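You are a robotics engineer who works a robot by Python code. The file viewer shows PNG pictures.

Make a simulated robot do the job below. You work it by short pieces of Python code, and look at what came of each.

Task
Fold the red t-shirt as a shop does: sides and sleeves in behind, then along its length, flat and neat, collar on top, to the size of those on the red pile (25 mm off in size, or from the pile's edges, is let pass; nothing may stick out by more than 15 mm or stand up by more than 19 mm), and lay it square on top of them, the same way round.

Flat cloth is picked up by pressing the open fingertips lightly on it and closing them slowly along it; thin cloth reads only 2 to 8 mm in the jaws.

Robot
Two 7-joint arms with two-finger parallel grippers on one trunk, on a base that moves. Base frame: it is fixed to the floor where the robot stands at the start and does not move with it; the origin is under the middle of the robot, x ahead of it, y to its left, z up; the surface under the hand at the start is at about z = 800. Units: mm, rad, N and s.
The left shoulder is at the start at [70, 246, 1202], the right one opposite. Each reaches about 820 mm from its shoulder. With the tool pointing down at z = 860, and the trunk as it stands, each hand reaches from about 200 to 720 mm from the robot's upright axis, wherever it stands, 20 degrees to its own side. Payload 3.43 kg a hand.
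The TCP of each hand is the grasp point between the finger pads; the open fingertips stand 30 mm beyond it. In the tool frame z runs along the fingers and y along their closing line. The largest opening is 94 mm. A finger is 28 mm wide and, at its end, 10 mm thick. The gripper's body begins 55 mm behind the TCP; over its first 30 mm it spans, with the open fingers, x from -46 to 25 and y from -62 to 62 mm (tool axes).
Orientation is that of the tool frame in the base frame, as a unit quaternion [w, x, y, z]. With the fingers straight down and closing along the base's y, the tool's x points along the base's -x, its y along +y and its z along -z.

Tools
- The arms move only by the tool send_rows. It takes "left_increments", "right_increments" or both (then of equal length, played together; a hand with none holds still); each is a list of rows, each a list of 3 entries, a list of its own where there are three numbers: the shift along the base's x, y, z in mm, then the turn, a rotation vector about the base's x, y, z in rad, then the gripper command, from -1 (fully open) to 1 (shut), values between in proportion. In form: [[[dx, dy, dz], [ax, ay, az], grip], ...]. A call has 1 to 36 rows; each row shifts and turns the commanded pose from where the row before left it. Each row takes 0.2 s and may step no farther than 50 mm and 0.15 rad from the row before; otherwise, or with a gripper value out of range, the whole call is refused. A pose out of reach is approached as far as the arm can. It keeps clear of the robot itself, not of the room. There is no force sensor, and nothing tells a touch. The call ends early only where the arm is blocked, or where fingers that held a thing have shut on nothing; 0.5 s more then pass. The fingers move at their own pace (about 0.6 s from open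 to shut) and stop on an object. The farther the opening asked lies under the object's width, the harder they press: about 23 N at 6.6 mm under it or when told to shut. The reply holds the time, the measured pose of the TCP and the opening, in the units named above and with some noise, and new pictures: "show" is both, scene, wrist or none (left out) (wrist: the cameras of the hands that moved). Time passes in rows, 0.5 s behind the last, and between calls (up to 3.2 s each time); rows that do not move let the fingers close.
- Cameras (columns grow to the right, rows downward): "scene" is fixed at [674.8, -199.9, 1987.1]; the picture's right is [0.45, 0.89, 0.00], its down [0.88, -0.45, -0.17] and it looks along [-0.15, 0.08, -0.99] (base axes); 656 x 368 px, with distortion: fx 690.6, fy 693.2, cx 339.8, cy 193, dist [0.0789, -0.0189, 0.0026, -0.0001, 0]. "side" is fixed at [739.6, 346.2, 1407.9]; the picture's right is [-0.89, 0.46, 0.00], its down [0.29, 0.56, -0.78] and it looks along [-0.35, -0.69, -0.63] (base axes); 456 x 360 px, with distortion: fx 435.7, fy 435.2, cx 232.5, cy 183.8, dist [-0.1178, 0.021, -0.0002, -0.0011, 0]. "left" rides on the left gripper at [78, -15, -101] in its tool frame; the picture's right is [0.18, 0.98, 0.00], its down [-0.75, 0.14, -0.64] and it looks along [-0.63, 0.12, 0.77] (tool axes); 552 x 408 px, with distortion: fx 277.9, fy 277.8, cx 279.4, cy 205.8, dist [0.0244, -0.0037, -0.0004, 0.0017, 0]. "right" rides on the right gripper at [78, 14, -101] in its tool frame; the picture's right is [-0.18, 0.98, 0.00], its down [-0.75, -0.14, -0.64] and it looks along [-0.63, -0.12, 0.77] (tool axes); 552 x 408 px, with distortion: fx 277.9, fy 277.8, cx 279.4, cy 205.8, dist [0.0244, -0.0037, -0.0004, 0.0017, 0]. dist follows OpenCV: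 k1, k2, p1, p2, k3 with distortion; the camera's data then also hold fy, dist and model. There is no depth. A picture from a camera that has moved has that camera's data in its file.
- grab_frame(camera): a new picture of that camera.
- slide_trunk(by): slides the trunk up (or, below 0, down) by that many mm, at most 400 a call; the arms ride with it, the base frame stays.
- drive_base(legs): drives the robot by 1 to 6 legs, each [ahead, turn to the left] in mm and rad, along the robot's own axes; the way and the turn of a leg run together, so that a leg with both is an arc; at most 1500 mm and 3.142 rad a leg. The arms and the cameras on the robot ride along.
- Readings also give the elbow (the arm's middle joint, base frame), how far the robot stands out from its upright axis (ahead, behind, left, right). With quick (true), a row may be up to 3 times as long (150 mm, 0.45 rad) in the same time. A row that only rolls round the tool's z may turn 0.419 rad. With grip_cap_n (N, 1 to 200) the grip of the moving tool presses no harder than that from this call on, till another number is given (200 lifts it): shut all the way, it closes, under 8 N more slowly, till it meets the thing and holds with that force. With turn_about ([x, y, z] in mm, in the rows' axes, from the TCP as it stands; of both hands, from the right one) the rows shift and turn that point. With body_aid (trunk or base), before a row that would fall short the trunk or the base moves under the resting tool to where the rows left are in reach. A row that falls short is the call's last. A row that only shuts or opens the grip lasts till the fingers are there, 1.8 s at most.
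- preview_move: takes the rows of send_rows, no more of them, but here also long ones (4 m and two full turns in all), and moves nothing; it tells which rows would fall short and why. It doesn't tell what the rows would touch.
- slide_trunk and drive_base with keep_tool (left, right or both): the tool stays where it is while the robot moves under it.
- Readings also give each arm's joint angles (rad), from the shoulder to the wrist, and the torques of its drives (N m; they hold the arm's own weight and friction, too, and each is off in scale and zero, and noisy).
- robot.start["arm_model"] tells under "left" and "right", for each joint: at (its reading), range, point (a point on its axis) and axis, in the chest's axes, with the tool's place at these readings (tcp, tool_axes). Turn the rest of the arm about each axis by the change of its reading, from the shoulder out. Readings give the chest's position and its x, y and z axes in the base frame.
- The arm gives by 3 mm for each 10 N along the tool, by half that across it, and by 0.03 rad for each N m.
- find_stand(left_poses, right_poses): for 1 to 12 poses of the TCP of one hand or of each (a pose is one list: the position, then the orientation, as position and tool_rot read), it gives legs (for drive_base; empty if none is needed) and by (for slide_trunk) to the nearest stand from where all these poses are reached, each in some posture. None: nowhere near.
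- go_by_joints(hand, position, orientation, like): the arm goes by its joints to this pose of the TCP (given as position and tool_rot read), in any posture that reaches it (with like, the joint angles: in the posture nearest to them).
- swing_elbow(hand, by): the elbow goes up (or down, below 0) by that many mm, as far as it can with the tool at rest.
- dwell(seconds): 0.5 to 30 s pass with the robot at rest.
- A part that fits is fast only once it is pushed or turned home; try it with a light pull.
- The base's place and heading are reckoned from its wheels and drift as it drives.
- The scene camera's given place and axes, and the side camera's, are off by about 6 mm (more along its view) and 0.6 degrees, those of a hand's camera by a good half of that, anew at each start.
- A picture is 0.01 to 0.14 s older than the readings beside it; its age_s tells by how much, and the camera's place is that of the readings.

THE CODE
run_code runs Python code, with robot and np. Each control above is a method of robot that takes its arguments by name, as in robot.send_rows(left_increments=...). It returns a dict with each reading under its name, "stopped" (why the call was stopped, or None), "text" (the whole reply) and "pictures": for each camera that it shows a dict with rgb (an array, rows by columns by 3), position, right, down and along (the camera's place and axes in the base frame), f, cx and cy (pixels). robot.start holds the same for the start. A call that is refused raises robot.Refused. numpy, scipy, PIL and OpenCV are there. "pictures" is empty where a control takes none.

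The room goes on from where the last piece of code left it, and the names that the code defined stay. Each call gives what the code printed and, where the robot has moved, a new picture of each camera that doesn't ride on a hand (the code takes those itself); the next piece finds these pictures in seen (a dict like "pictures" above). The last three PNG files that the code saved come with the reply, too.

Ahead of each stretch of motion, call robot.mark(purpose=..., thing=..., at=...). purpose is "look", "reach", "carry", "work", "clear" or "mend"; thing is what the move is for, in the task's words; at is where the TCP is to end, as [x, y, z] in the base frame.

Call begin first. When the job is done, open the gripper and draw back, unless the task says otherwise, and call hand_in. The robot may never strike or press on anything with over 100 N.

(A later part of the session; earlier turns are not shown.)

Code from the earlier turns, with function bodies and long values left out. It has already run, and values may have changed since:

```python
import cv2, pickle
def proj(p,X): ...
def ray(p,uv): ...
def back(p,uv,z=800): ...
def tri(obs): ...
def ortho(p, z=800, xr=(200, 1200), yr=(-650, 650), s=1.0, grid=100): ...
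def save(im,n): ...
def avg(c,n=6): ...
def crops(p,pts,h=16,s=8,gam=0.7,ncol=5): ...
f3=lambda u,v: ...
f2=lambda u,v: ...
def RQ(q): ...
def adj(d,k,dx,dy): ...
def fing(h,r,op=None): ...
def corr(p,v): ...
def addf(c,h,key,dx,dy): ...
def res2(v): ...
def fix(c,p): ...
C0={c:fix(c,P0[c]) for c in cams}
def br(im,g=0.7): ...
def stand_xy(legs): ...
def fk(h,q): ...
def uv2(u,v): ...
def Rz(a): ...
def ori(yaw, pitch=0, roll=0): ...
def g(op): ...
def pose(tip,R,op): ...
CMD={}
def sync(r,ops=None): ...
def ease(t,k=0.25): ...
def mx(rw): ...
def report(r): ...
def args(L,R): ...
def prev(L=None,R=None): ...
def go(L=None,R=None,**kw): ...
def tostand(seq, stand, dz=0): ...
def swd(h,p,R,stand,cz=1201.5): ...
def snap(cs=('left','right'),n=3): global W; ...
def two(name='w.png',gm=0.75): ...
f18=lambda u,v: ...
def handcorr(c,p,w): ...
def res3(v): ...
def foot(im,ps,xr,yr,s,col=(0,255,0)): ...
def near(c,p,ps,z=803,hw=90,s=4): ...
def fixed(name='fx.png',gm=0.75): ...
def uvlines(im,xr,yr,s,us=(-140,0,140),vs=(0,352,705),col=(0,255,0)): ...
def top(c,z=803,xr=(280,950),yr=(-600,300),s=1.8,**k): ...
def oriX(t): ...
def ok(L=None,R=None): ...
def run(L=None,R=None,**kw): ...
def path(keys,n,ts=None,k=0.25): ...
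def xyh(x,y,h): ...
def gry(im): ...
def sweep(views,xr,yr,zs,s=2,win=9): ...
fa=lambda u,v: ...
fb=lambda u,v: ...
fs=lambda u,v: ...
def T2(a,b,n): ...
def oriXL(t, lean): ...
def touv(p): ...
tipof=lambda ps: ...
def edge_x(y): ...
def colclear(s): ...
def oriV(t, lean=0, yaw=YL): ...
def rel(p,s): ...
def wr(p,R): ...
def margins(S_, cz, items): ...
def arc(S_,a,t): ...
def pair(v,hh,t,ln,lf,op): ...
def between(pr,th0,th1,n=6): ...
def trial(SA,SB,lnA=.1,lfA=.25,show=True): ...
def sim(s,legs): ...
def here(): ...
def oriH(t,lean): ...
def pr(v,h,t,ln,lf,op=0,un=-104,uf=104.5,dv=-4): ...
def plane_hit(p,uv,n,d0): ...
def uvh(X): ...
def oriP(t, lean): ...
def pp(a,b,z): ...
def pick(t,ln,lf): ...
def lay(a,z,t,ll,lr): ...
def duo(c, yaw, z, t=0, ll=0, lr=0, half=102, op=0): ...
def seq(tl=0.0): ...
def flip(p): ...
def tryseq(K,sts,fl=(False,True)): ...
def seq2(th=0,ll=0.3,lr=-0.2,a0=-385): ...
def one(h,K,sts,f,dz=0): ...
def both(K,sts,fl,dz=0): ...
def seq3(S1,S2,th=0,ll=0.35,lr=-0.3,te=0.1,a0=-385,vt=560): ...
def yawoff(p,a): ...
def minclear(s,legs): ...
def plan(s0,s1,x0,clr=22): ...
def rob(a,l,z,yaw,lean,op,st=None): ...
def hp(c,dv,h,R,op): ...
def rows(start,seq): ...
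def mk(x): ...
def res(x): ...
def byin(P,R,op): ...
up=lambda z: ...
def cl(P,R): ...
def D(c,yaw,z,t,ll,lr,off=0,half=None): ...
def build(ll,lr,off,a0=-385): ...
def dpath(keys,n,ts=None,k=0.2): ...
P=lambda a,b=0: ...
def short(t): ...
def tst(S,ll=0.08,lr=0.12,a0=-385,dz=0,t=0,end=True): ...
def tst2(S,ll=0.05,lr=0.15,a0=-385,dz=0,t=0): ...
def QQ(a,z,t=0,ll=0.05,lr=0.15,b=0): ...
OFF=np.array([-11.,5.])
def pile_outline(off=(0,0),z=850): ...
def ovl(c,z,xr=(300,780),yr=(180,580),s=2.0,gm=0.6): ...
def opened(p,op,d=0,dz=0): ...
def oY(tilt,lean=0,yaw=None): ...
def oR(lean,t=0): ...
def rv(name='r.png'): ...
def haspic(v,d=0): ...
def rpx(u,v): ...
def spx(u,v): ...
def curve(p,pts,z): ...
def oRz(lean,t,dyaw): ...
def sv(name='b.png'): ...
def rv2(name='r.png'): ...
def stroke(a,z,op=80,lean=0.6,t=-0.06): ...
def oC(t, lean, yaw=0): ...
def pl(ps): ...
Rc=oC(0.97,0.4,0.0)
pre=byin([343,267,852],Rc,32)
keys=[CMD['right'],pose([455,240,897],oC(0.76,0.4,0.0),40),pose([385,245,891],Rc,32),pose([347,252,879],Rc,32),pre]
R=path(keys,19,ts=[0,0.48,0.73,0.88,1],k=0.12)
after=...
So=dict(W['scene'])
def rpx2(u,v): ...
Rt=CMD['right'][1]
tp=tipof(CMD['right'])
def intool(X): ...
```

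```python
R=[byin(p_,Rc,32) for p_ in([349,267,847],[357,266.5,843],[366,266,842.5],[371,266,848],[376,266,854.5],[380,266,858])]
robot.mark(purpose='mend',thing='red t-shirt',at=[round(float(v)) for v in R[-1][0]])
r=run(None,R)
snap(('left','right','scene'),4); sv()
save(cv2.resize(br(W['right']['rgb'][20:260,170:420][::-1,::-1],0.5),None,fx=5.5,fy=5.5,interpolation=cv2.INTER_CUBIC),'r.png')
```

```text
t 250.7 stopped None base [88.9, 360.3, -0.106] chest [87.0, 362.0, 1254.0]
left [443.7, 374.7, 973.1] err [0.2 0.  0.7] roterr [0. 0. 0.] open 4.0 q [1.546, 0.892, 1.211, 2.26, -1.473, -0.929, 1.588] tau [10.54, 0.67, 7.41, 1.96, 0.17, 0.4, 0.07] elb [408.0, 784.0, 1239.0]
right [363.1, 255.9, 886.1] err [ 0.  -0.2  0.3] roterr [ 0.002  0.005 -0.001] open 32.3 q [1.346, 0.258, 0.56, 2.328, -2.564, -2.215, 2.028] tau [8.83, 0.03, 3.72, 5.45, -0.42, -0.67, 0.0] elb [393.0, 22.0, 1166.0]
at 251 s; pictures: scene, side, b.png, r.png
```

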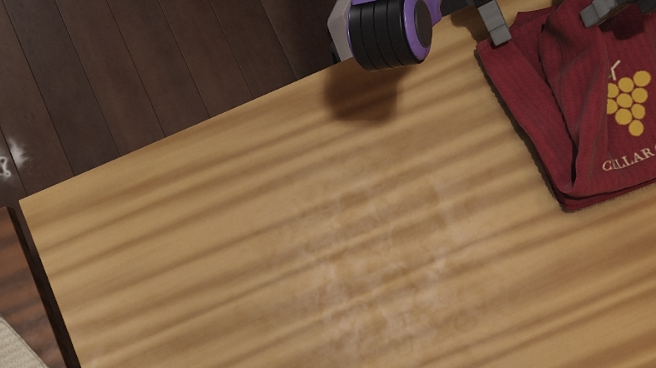

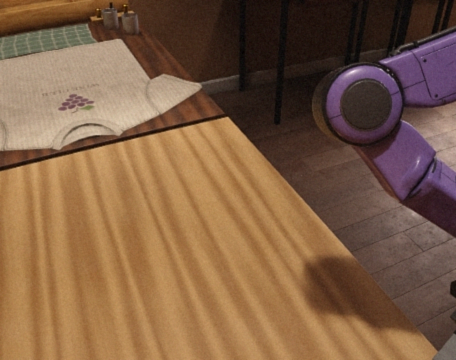

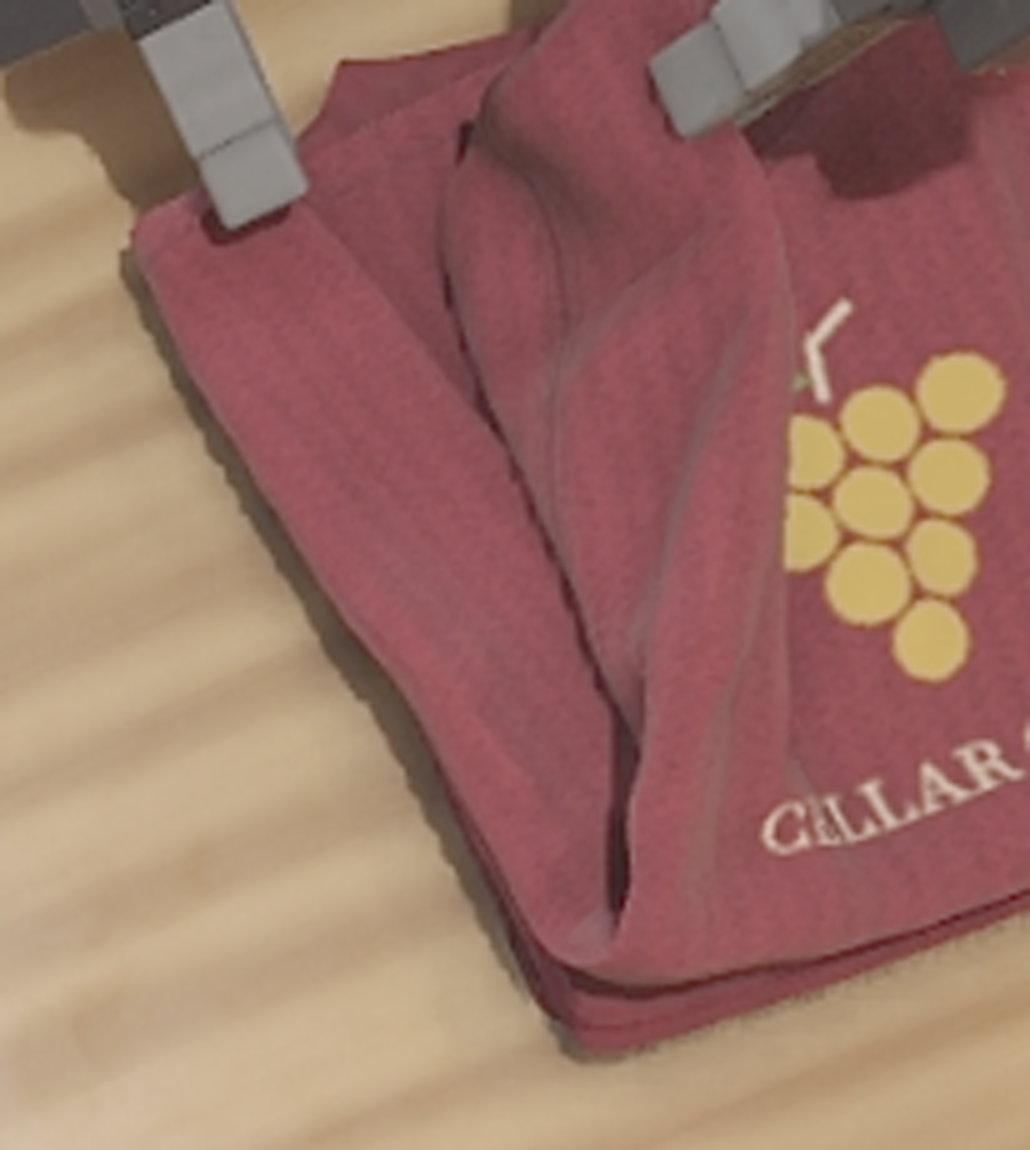

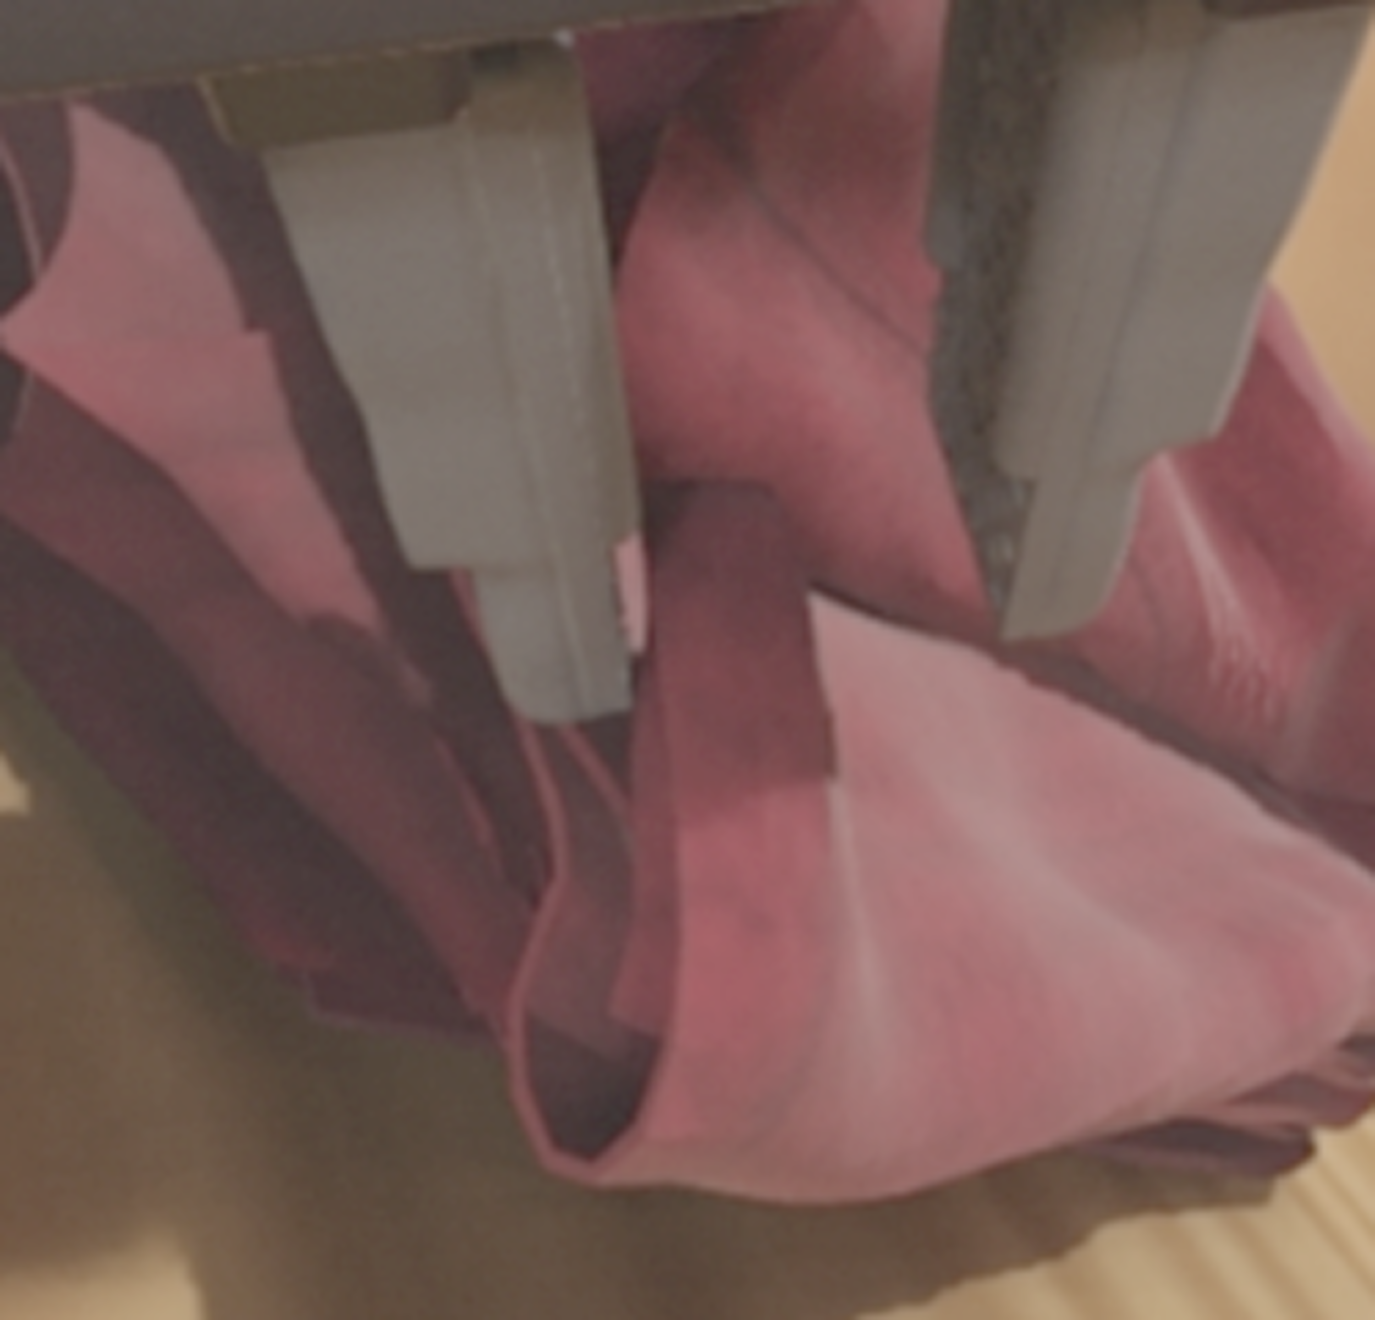

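```python
R=[byin([380,266,858.5],Rc,op) for op in(25,18,11,4,0,0)]
r=run(None,R)
snap(('left','right','scene'),4); sv()
def rv3(): save(cv2.resize(br(W['right']['rgb'][20:260,170:420][::-1,::-1],0.5),None,fx=5.5,fy=5.5,interpolation=cv2.INTER_CUBIC),'r.png')
rv3()
```

```text
t 252.1 stopped None base [88.9, 360.3, -0.106] chest [87.0, 362.1, 1254.0]
left [443.7, 374.8, 973.1] err [0.2 0.1 0.7] roterr [0. 0. 0.] open 4.0 q [1.546, 0.892, 1.211, 2.26, -1.473, -0.929, 1.588] tau [10.4, 0.68, 7.42, 1.85, 0.16, 0.4, 0.04] elb [408.0, 784.0, 1239.0]
right [355.1, 262.4, 874.5] err [0.4 0.2 0.4] roterr [ 0.002  0.005 -0.001] open 3.6 q [1.285, 0.239, 0.567, 2.288, -2.564, -2.243, 2.039] tau [7.74, -1.24, 3.67, 5.15, -0.44, -0.78, 0.05] elb [388.0, 28.0, 1150.0]
at 252 s; pictures: scene, side, b.png, r.png
```

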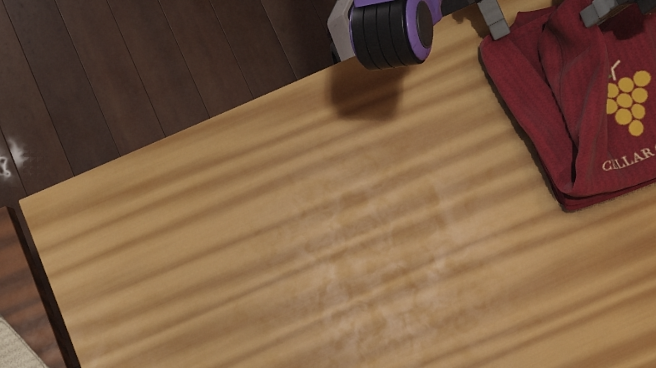

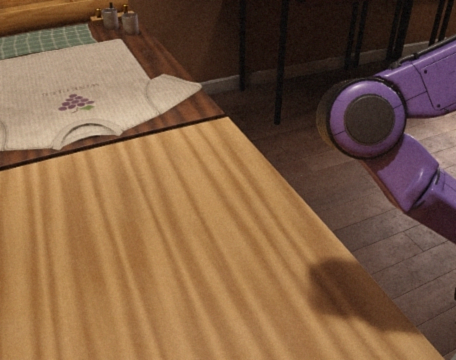

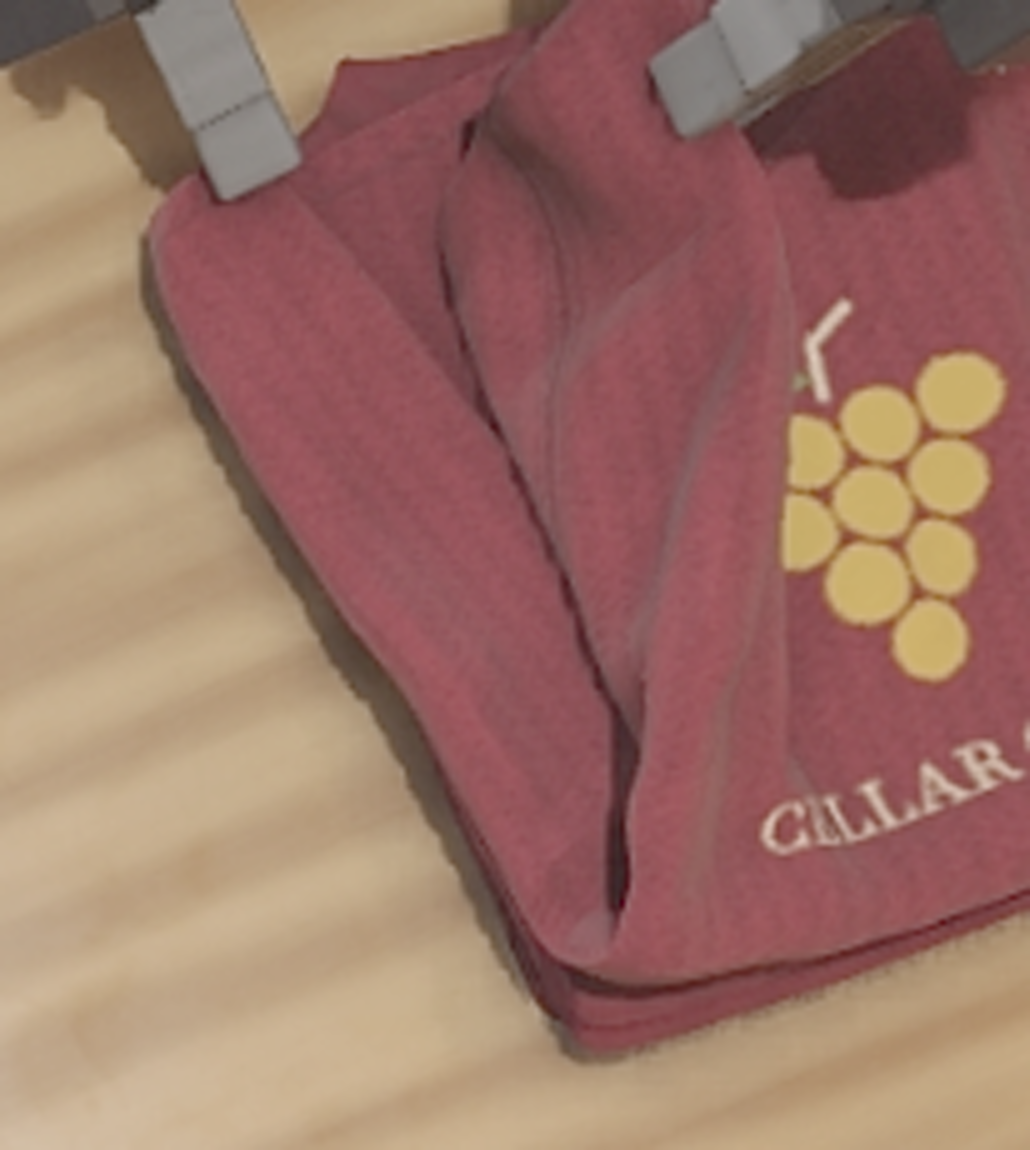

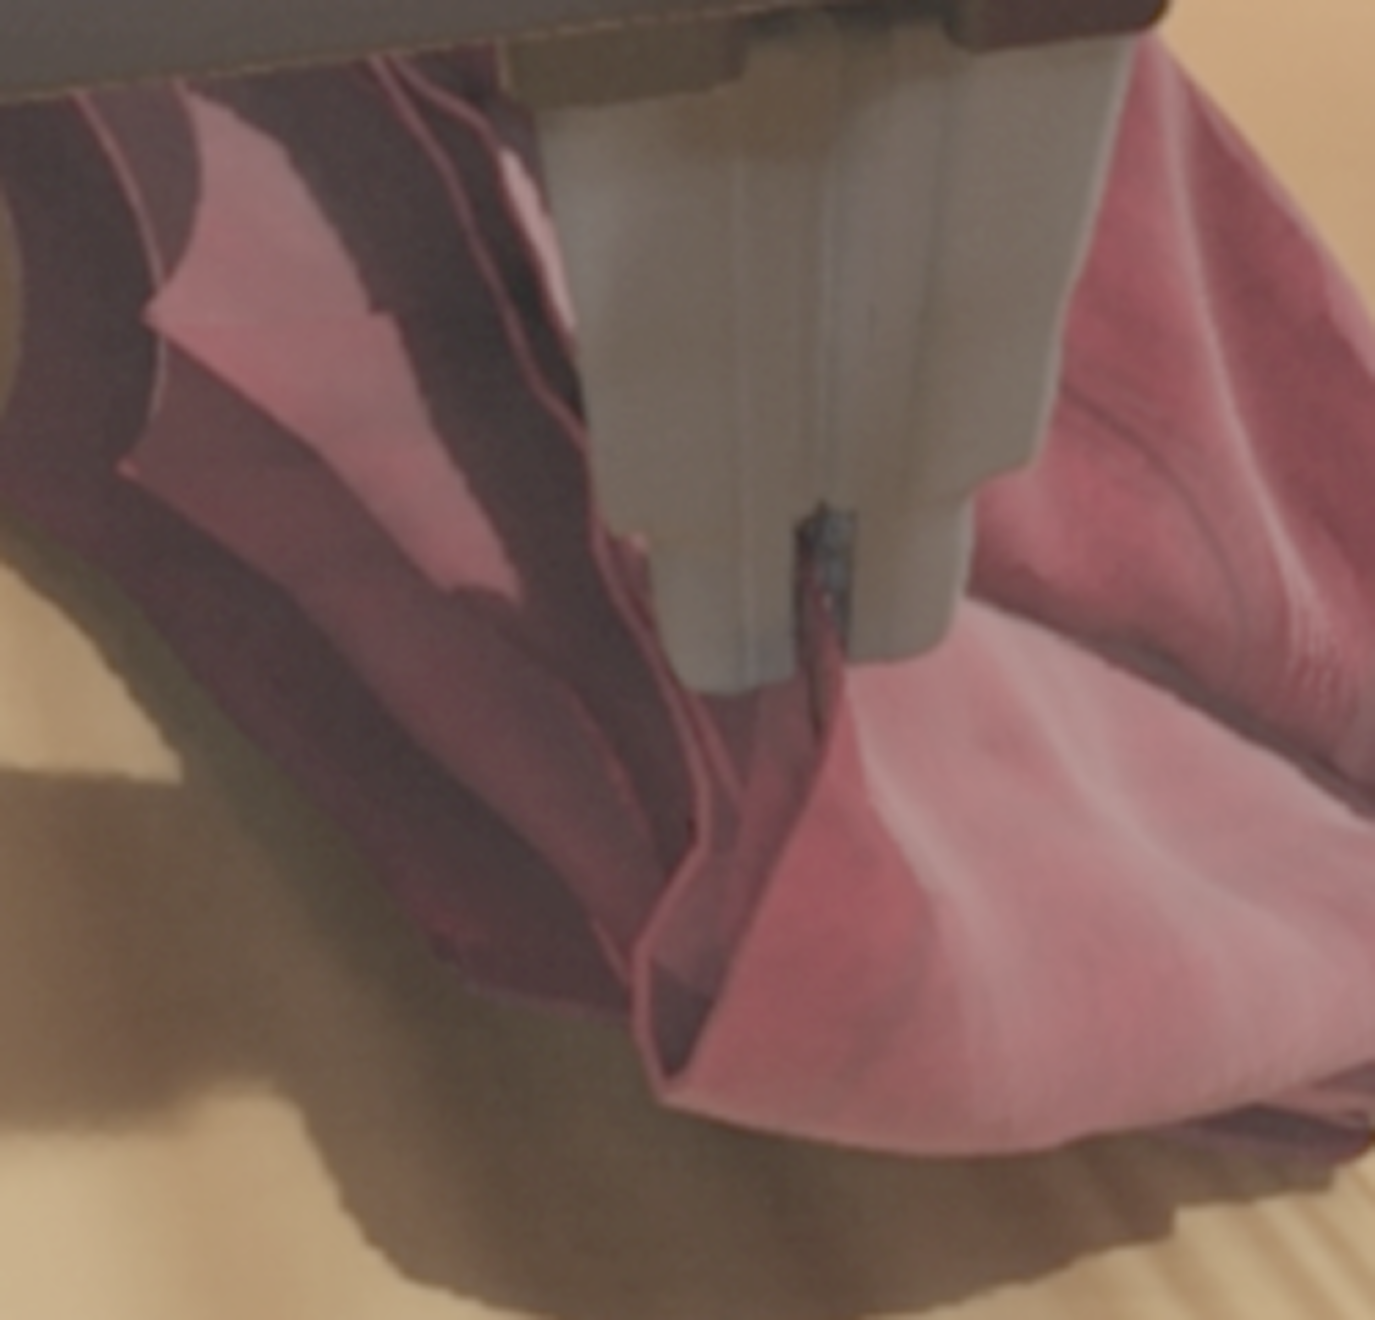

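```python
keys=[CMD['right'],pose([373,272,868],oC(0.97,0.4),0),pose([372,288,874],oC(0.97,0.35),0),pose([373,305,872],oC(0.97,0.28),0)]
R=path(keys,9)
robot.mark(purpose='mend',thing='red t-shirt',at=[350,335,880])
r=run(None,R)
snap(('left','right','scene'),4); two('w.png'); sv(); rv2()
```

```text
t 254.4 stopped None base [88.9, 360.3, -0.106] chest [87.0, 362.0, 1254.0]
left [443.7, 374.7, 973.1] err [0.2 0.  0.7] roterr [0. 0. 0.] open 4.0 q [1.546, 0.892, 1.211, 2.26, -1.473, -0.929, 1.588] tau [10.36, 1.01, 7.47, 1.84, 0.16, 0.4, 0.05] elb [408.0, 784.0, 1239.0]
right [348.5, 302.8, 888.7] err [ 0.6 -0.3  0.4] roterr [0.002 0.004 0.003] open 3.6 q [1.173, 0.187, 0.747, 2.255, -2.358, -2.402, 1.904] tau [7.13, -2.02, 4.42, 5.39, -0.41, -0.76, 0.0] elb [381.0, 47.0, 1122.0]
at 255 s; pictures: scene, side, w.png, b.png, r.png
```

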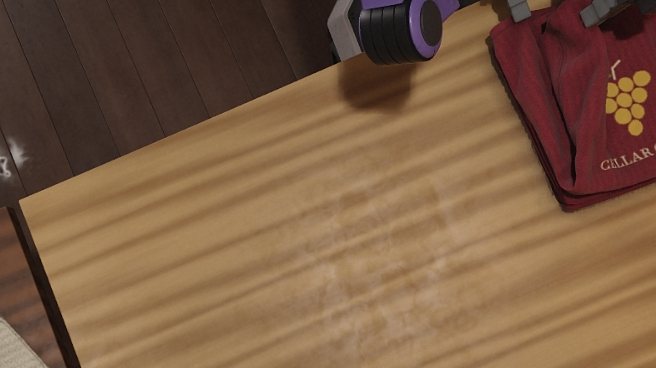

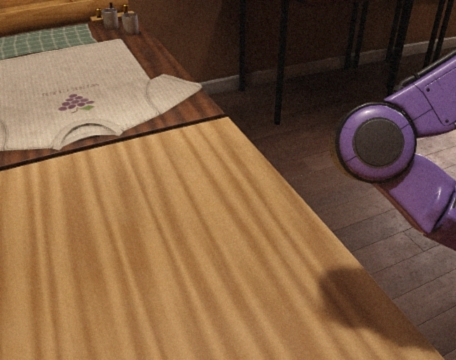

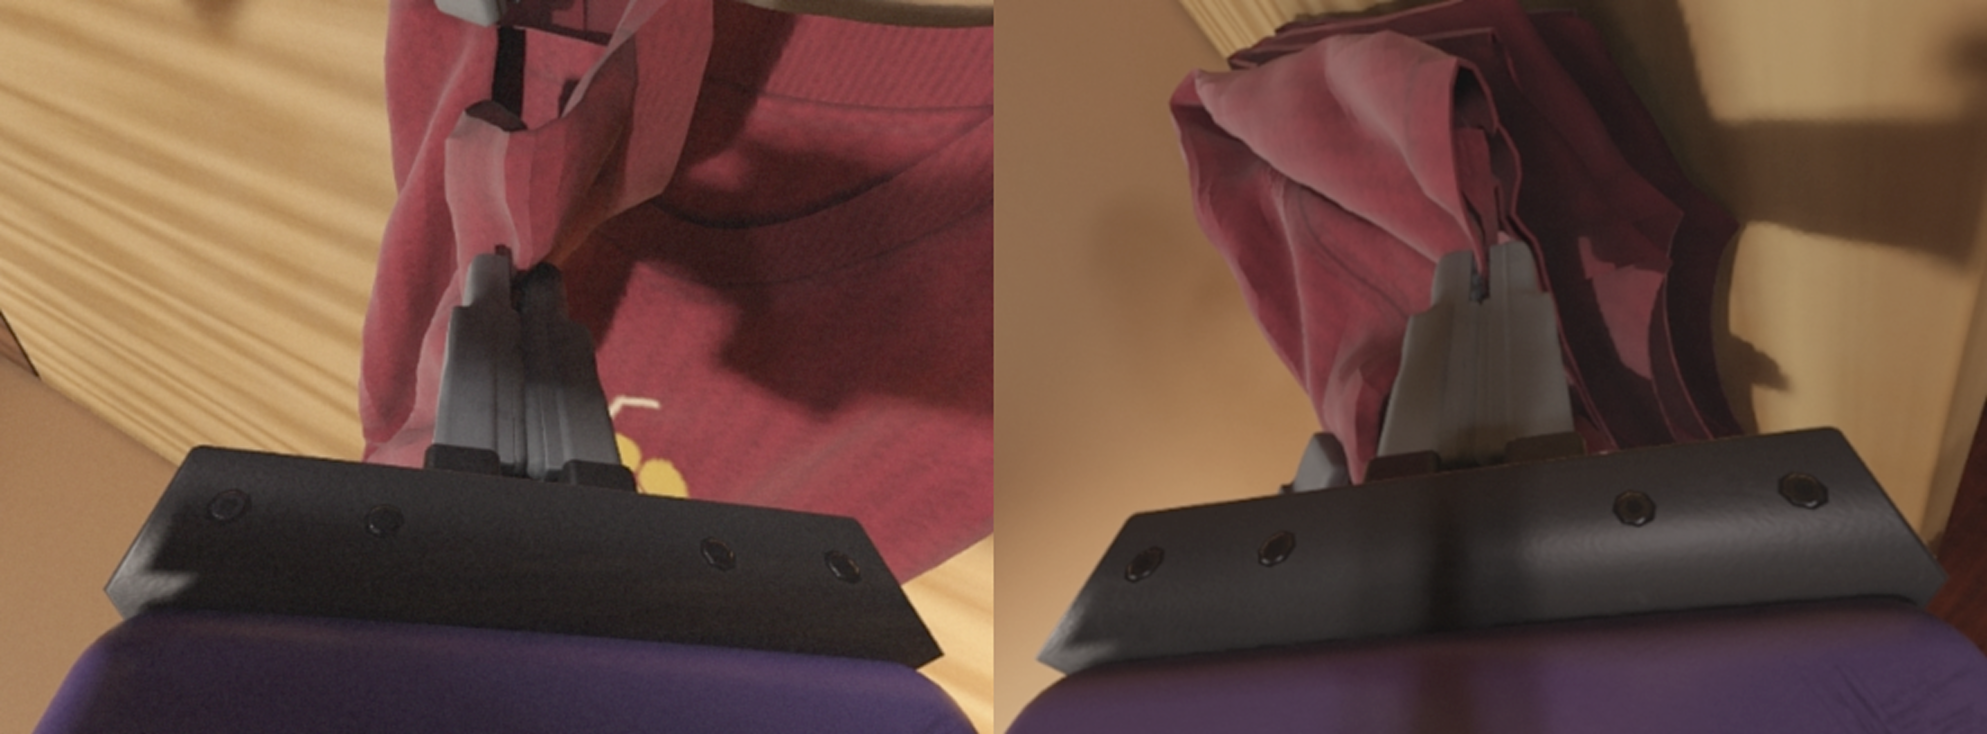

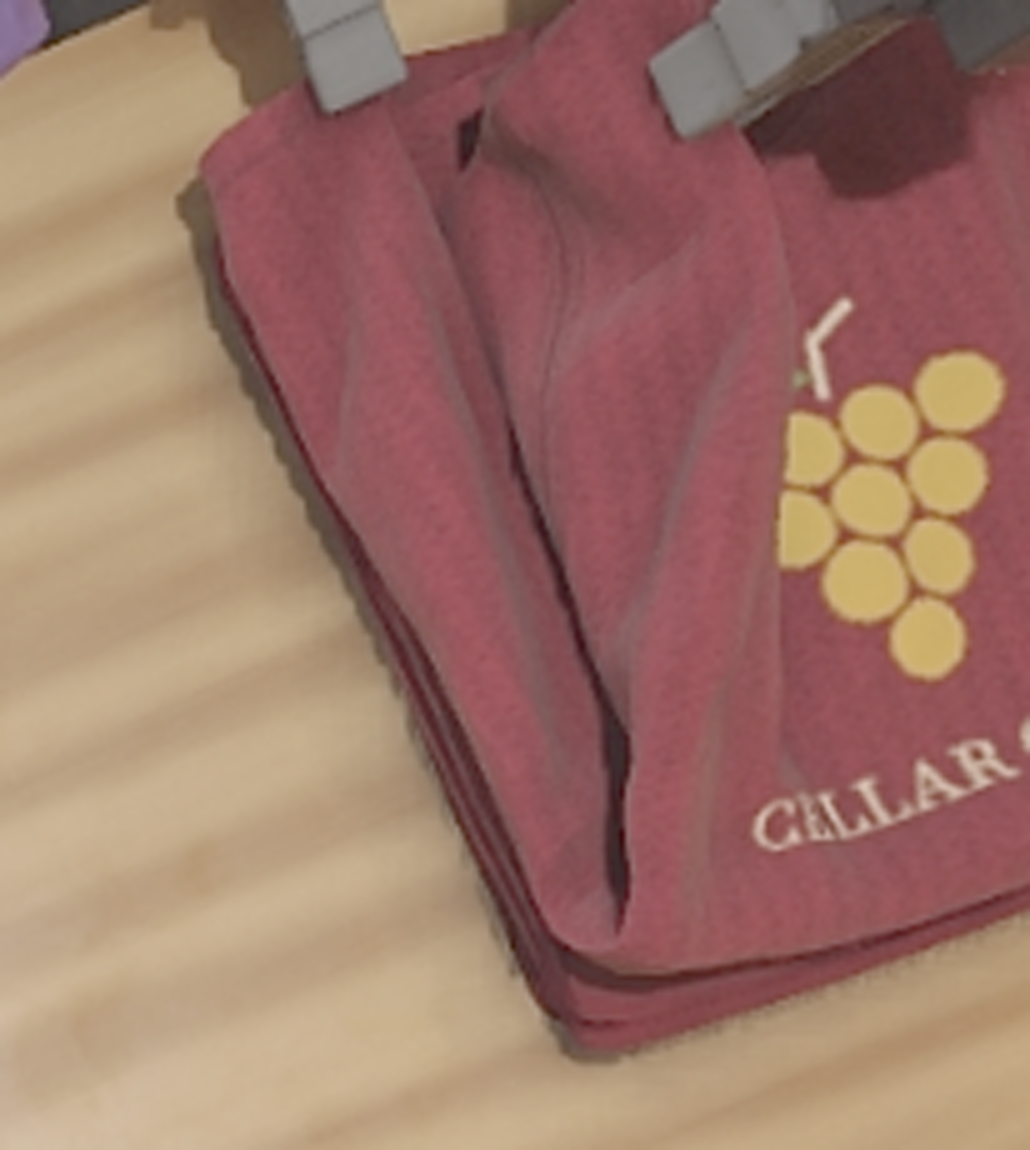

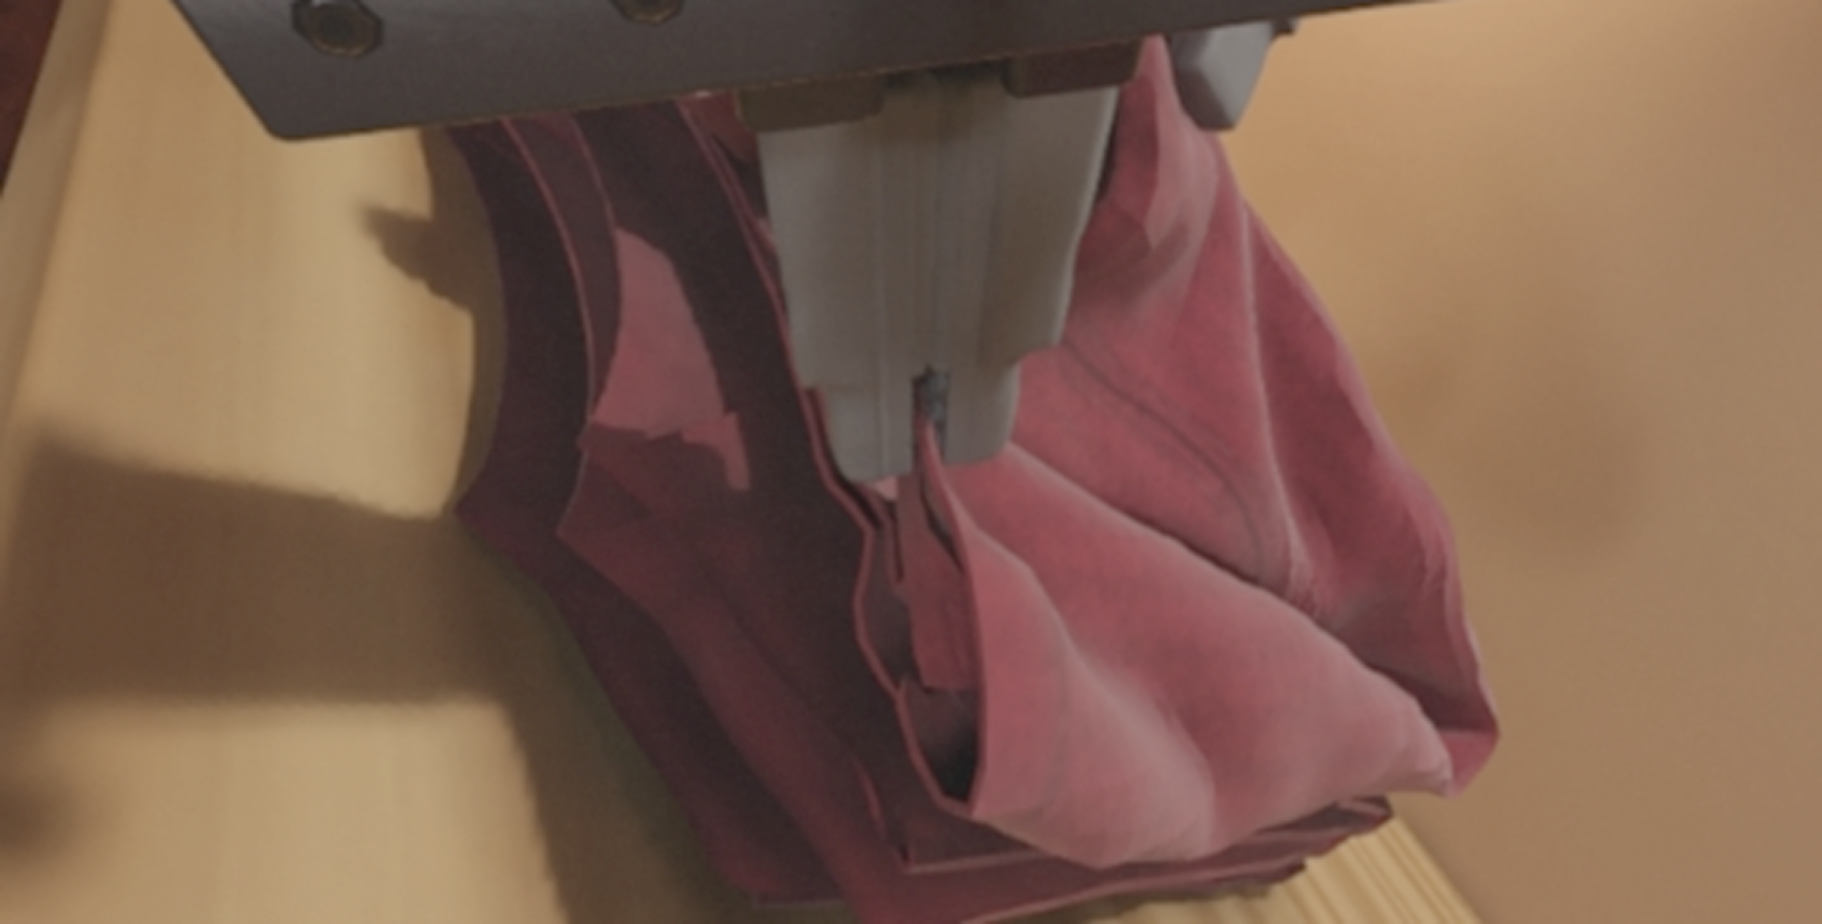

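```python
So=dict(W['scene']); So['position']=np.array(So['position'])+np.r_[OFF,0]
print('outer hem',tri([(W['right'],rpx2(975,815)),(So,spx(200,165))]))
print('kink',tri([(W['right'],rpx2(1205,855)),(So,spx(335,490))]))
print('fold corner',tri([(W['right'],rpx2(1450,792)),(So,spx(560,935))]))
print('pile collar',tri([(W['right'],rpx2(592,420)),(So,spx(341,61))]))
save(np.hstack([ovl('scene',865,(330,760),(170,450),3.0),br(ortho(C0['scene'],850,(330,760),(170,450),3.0,50),0.6)]),'o.png')
```

```text
outer hem (array([365.64776697, 251.86110678, 855.15850923]), [array([1.3, 7.5]), array([-1.4,  0.8])])
kink (array([484.59127941, 240.57224709, 841.42082775]), [array([1.4, 4.7]), array([-1.5,  0.8])])
fold corner (array([652.69142832, 219.94051826, 874.24240163]), [array([0.3, 0.5]), array([-0.3,  0.2])])
pile collar (array([349.08960285, 325.36026369, 833.10516492]), [array([-0. , -0.2]), array([-0., -0.])])
at 255 s; pictures: o.png
```

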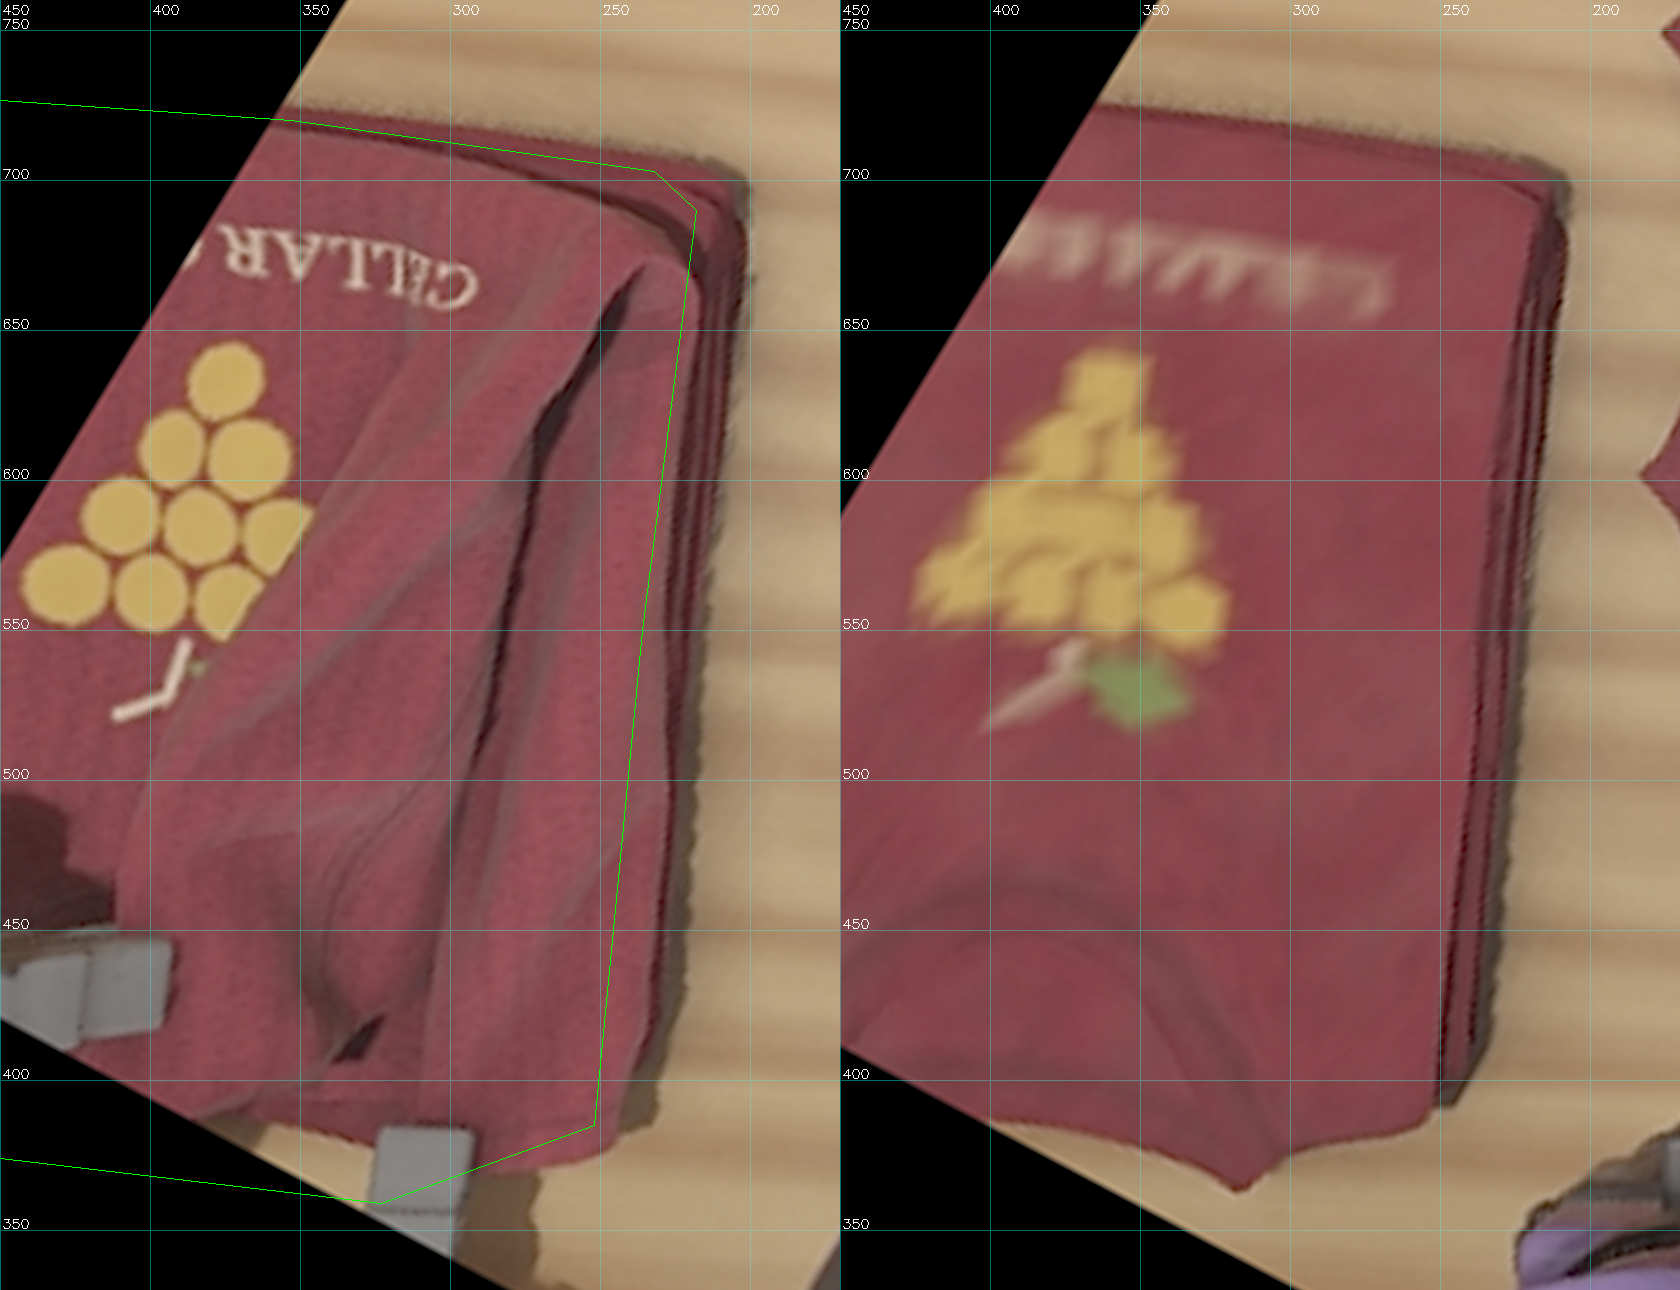

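```python
keys=[CMD['right'],pose([375,320,866],oC(0.97,0.22,-0.03),0),pose([378,338,862],oC(0.97,0.15,-0.08),0)]
R=path(keys,7)
r=run(None,R)
snap(('left','right','scene'),4); two('w.png'); rv2()
save(ovl('scene',865,(330,760),(170,450),3.0),'o.png')
```

```text
t 256.6 stopped None base [88.9, 360.3, -0.106] chest [87.0, 362.0, 1254.0]
left [443.7, 374.7, 973.1] err [0.2 0.  0.7] roterr [0. 0. 0.] open 4.0 q [1.546, 0.892, 1.211, 2.26, -1.473, -0.929, 1.588] tau [10.43, 0.88, 7.5, 1.99, 0.14, 0.41, 0.06] elb [408.0, 784.0, 1239.0]
right [353.6, 339.9, 878.6] err [ 0.4 -0.4 -0.2] roterr [ 0.004 -0.003  0.001] open 3.6 q [0.99, 0.108, 0.922, 2.077, -2.161, -2.59, 1.847] tau [7.53, -3.79, 5.27, 5.46, -0.52, -0.57, 0.01] elb [360.0, 76.0, 1080.0]
at 257 s; pictures: scene, side, w.png, r.png, o.png
```

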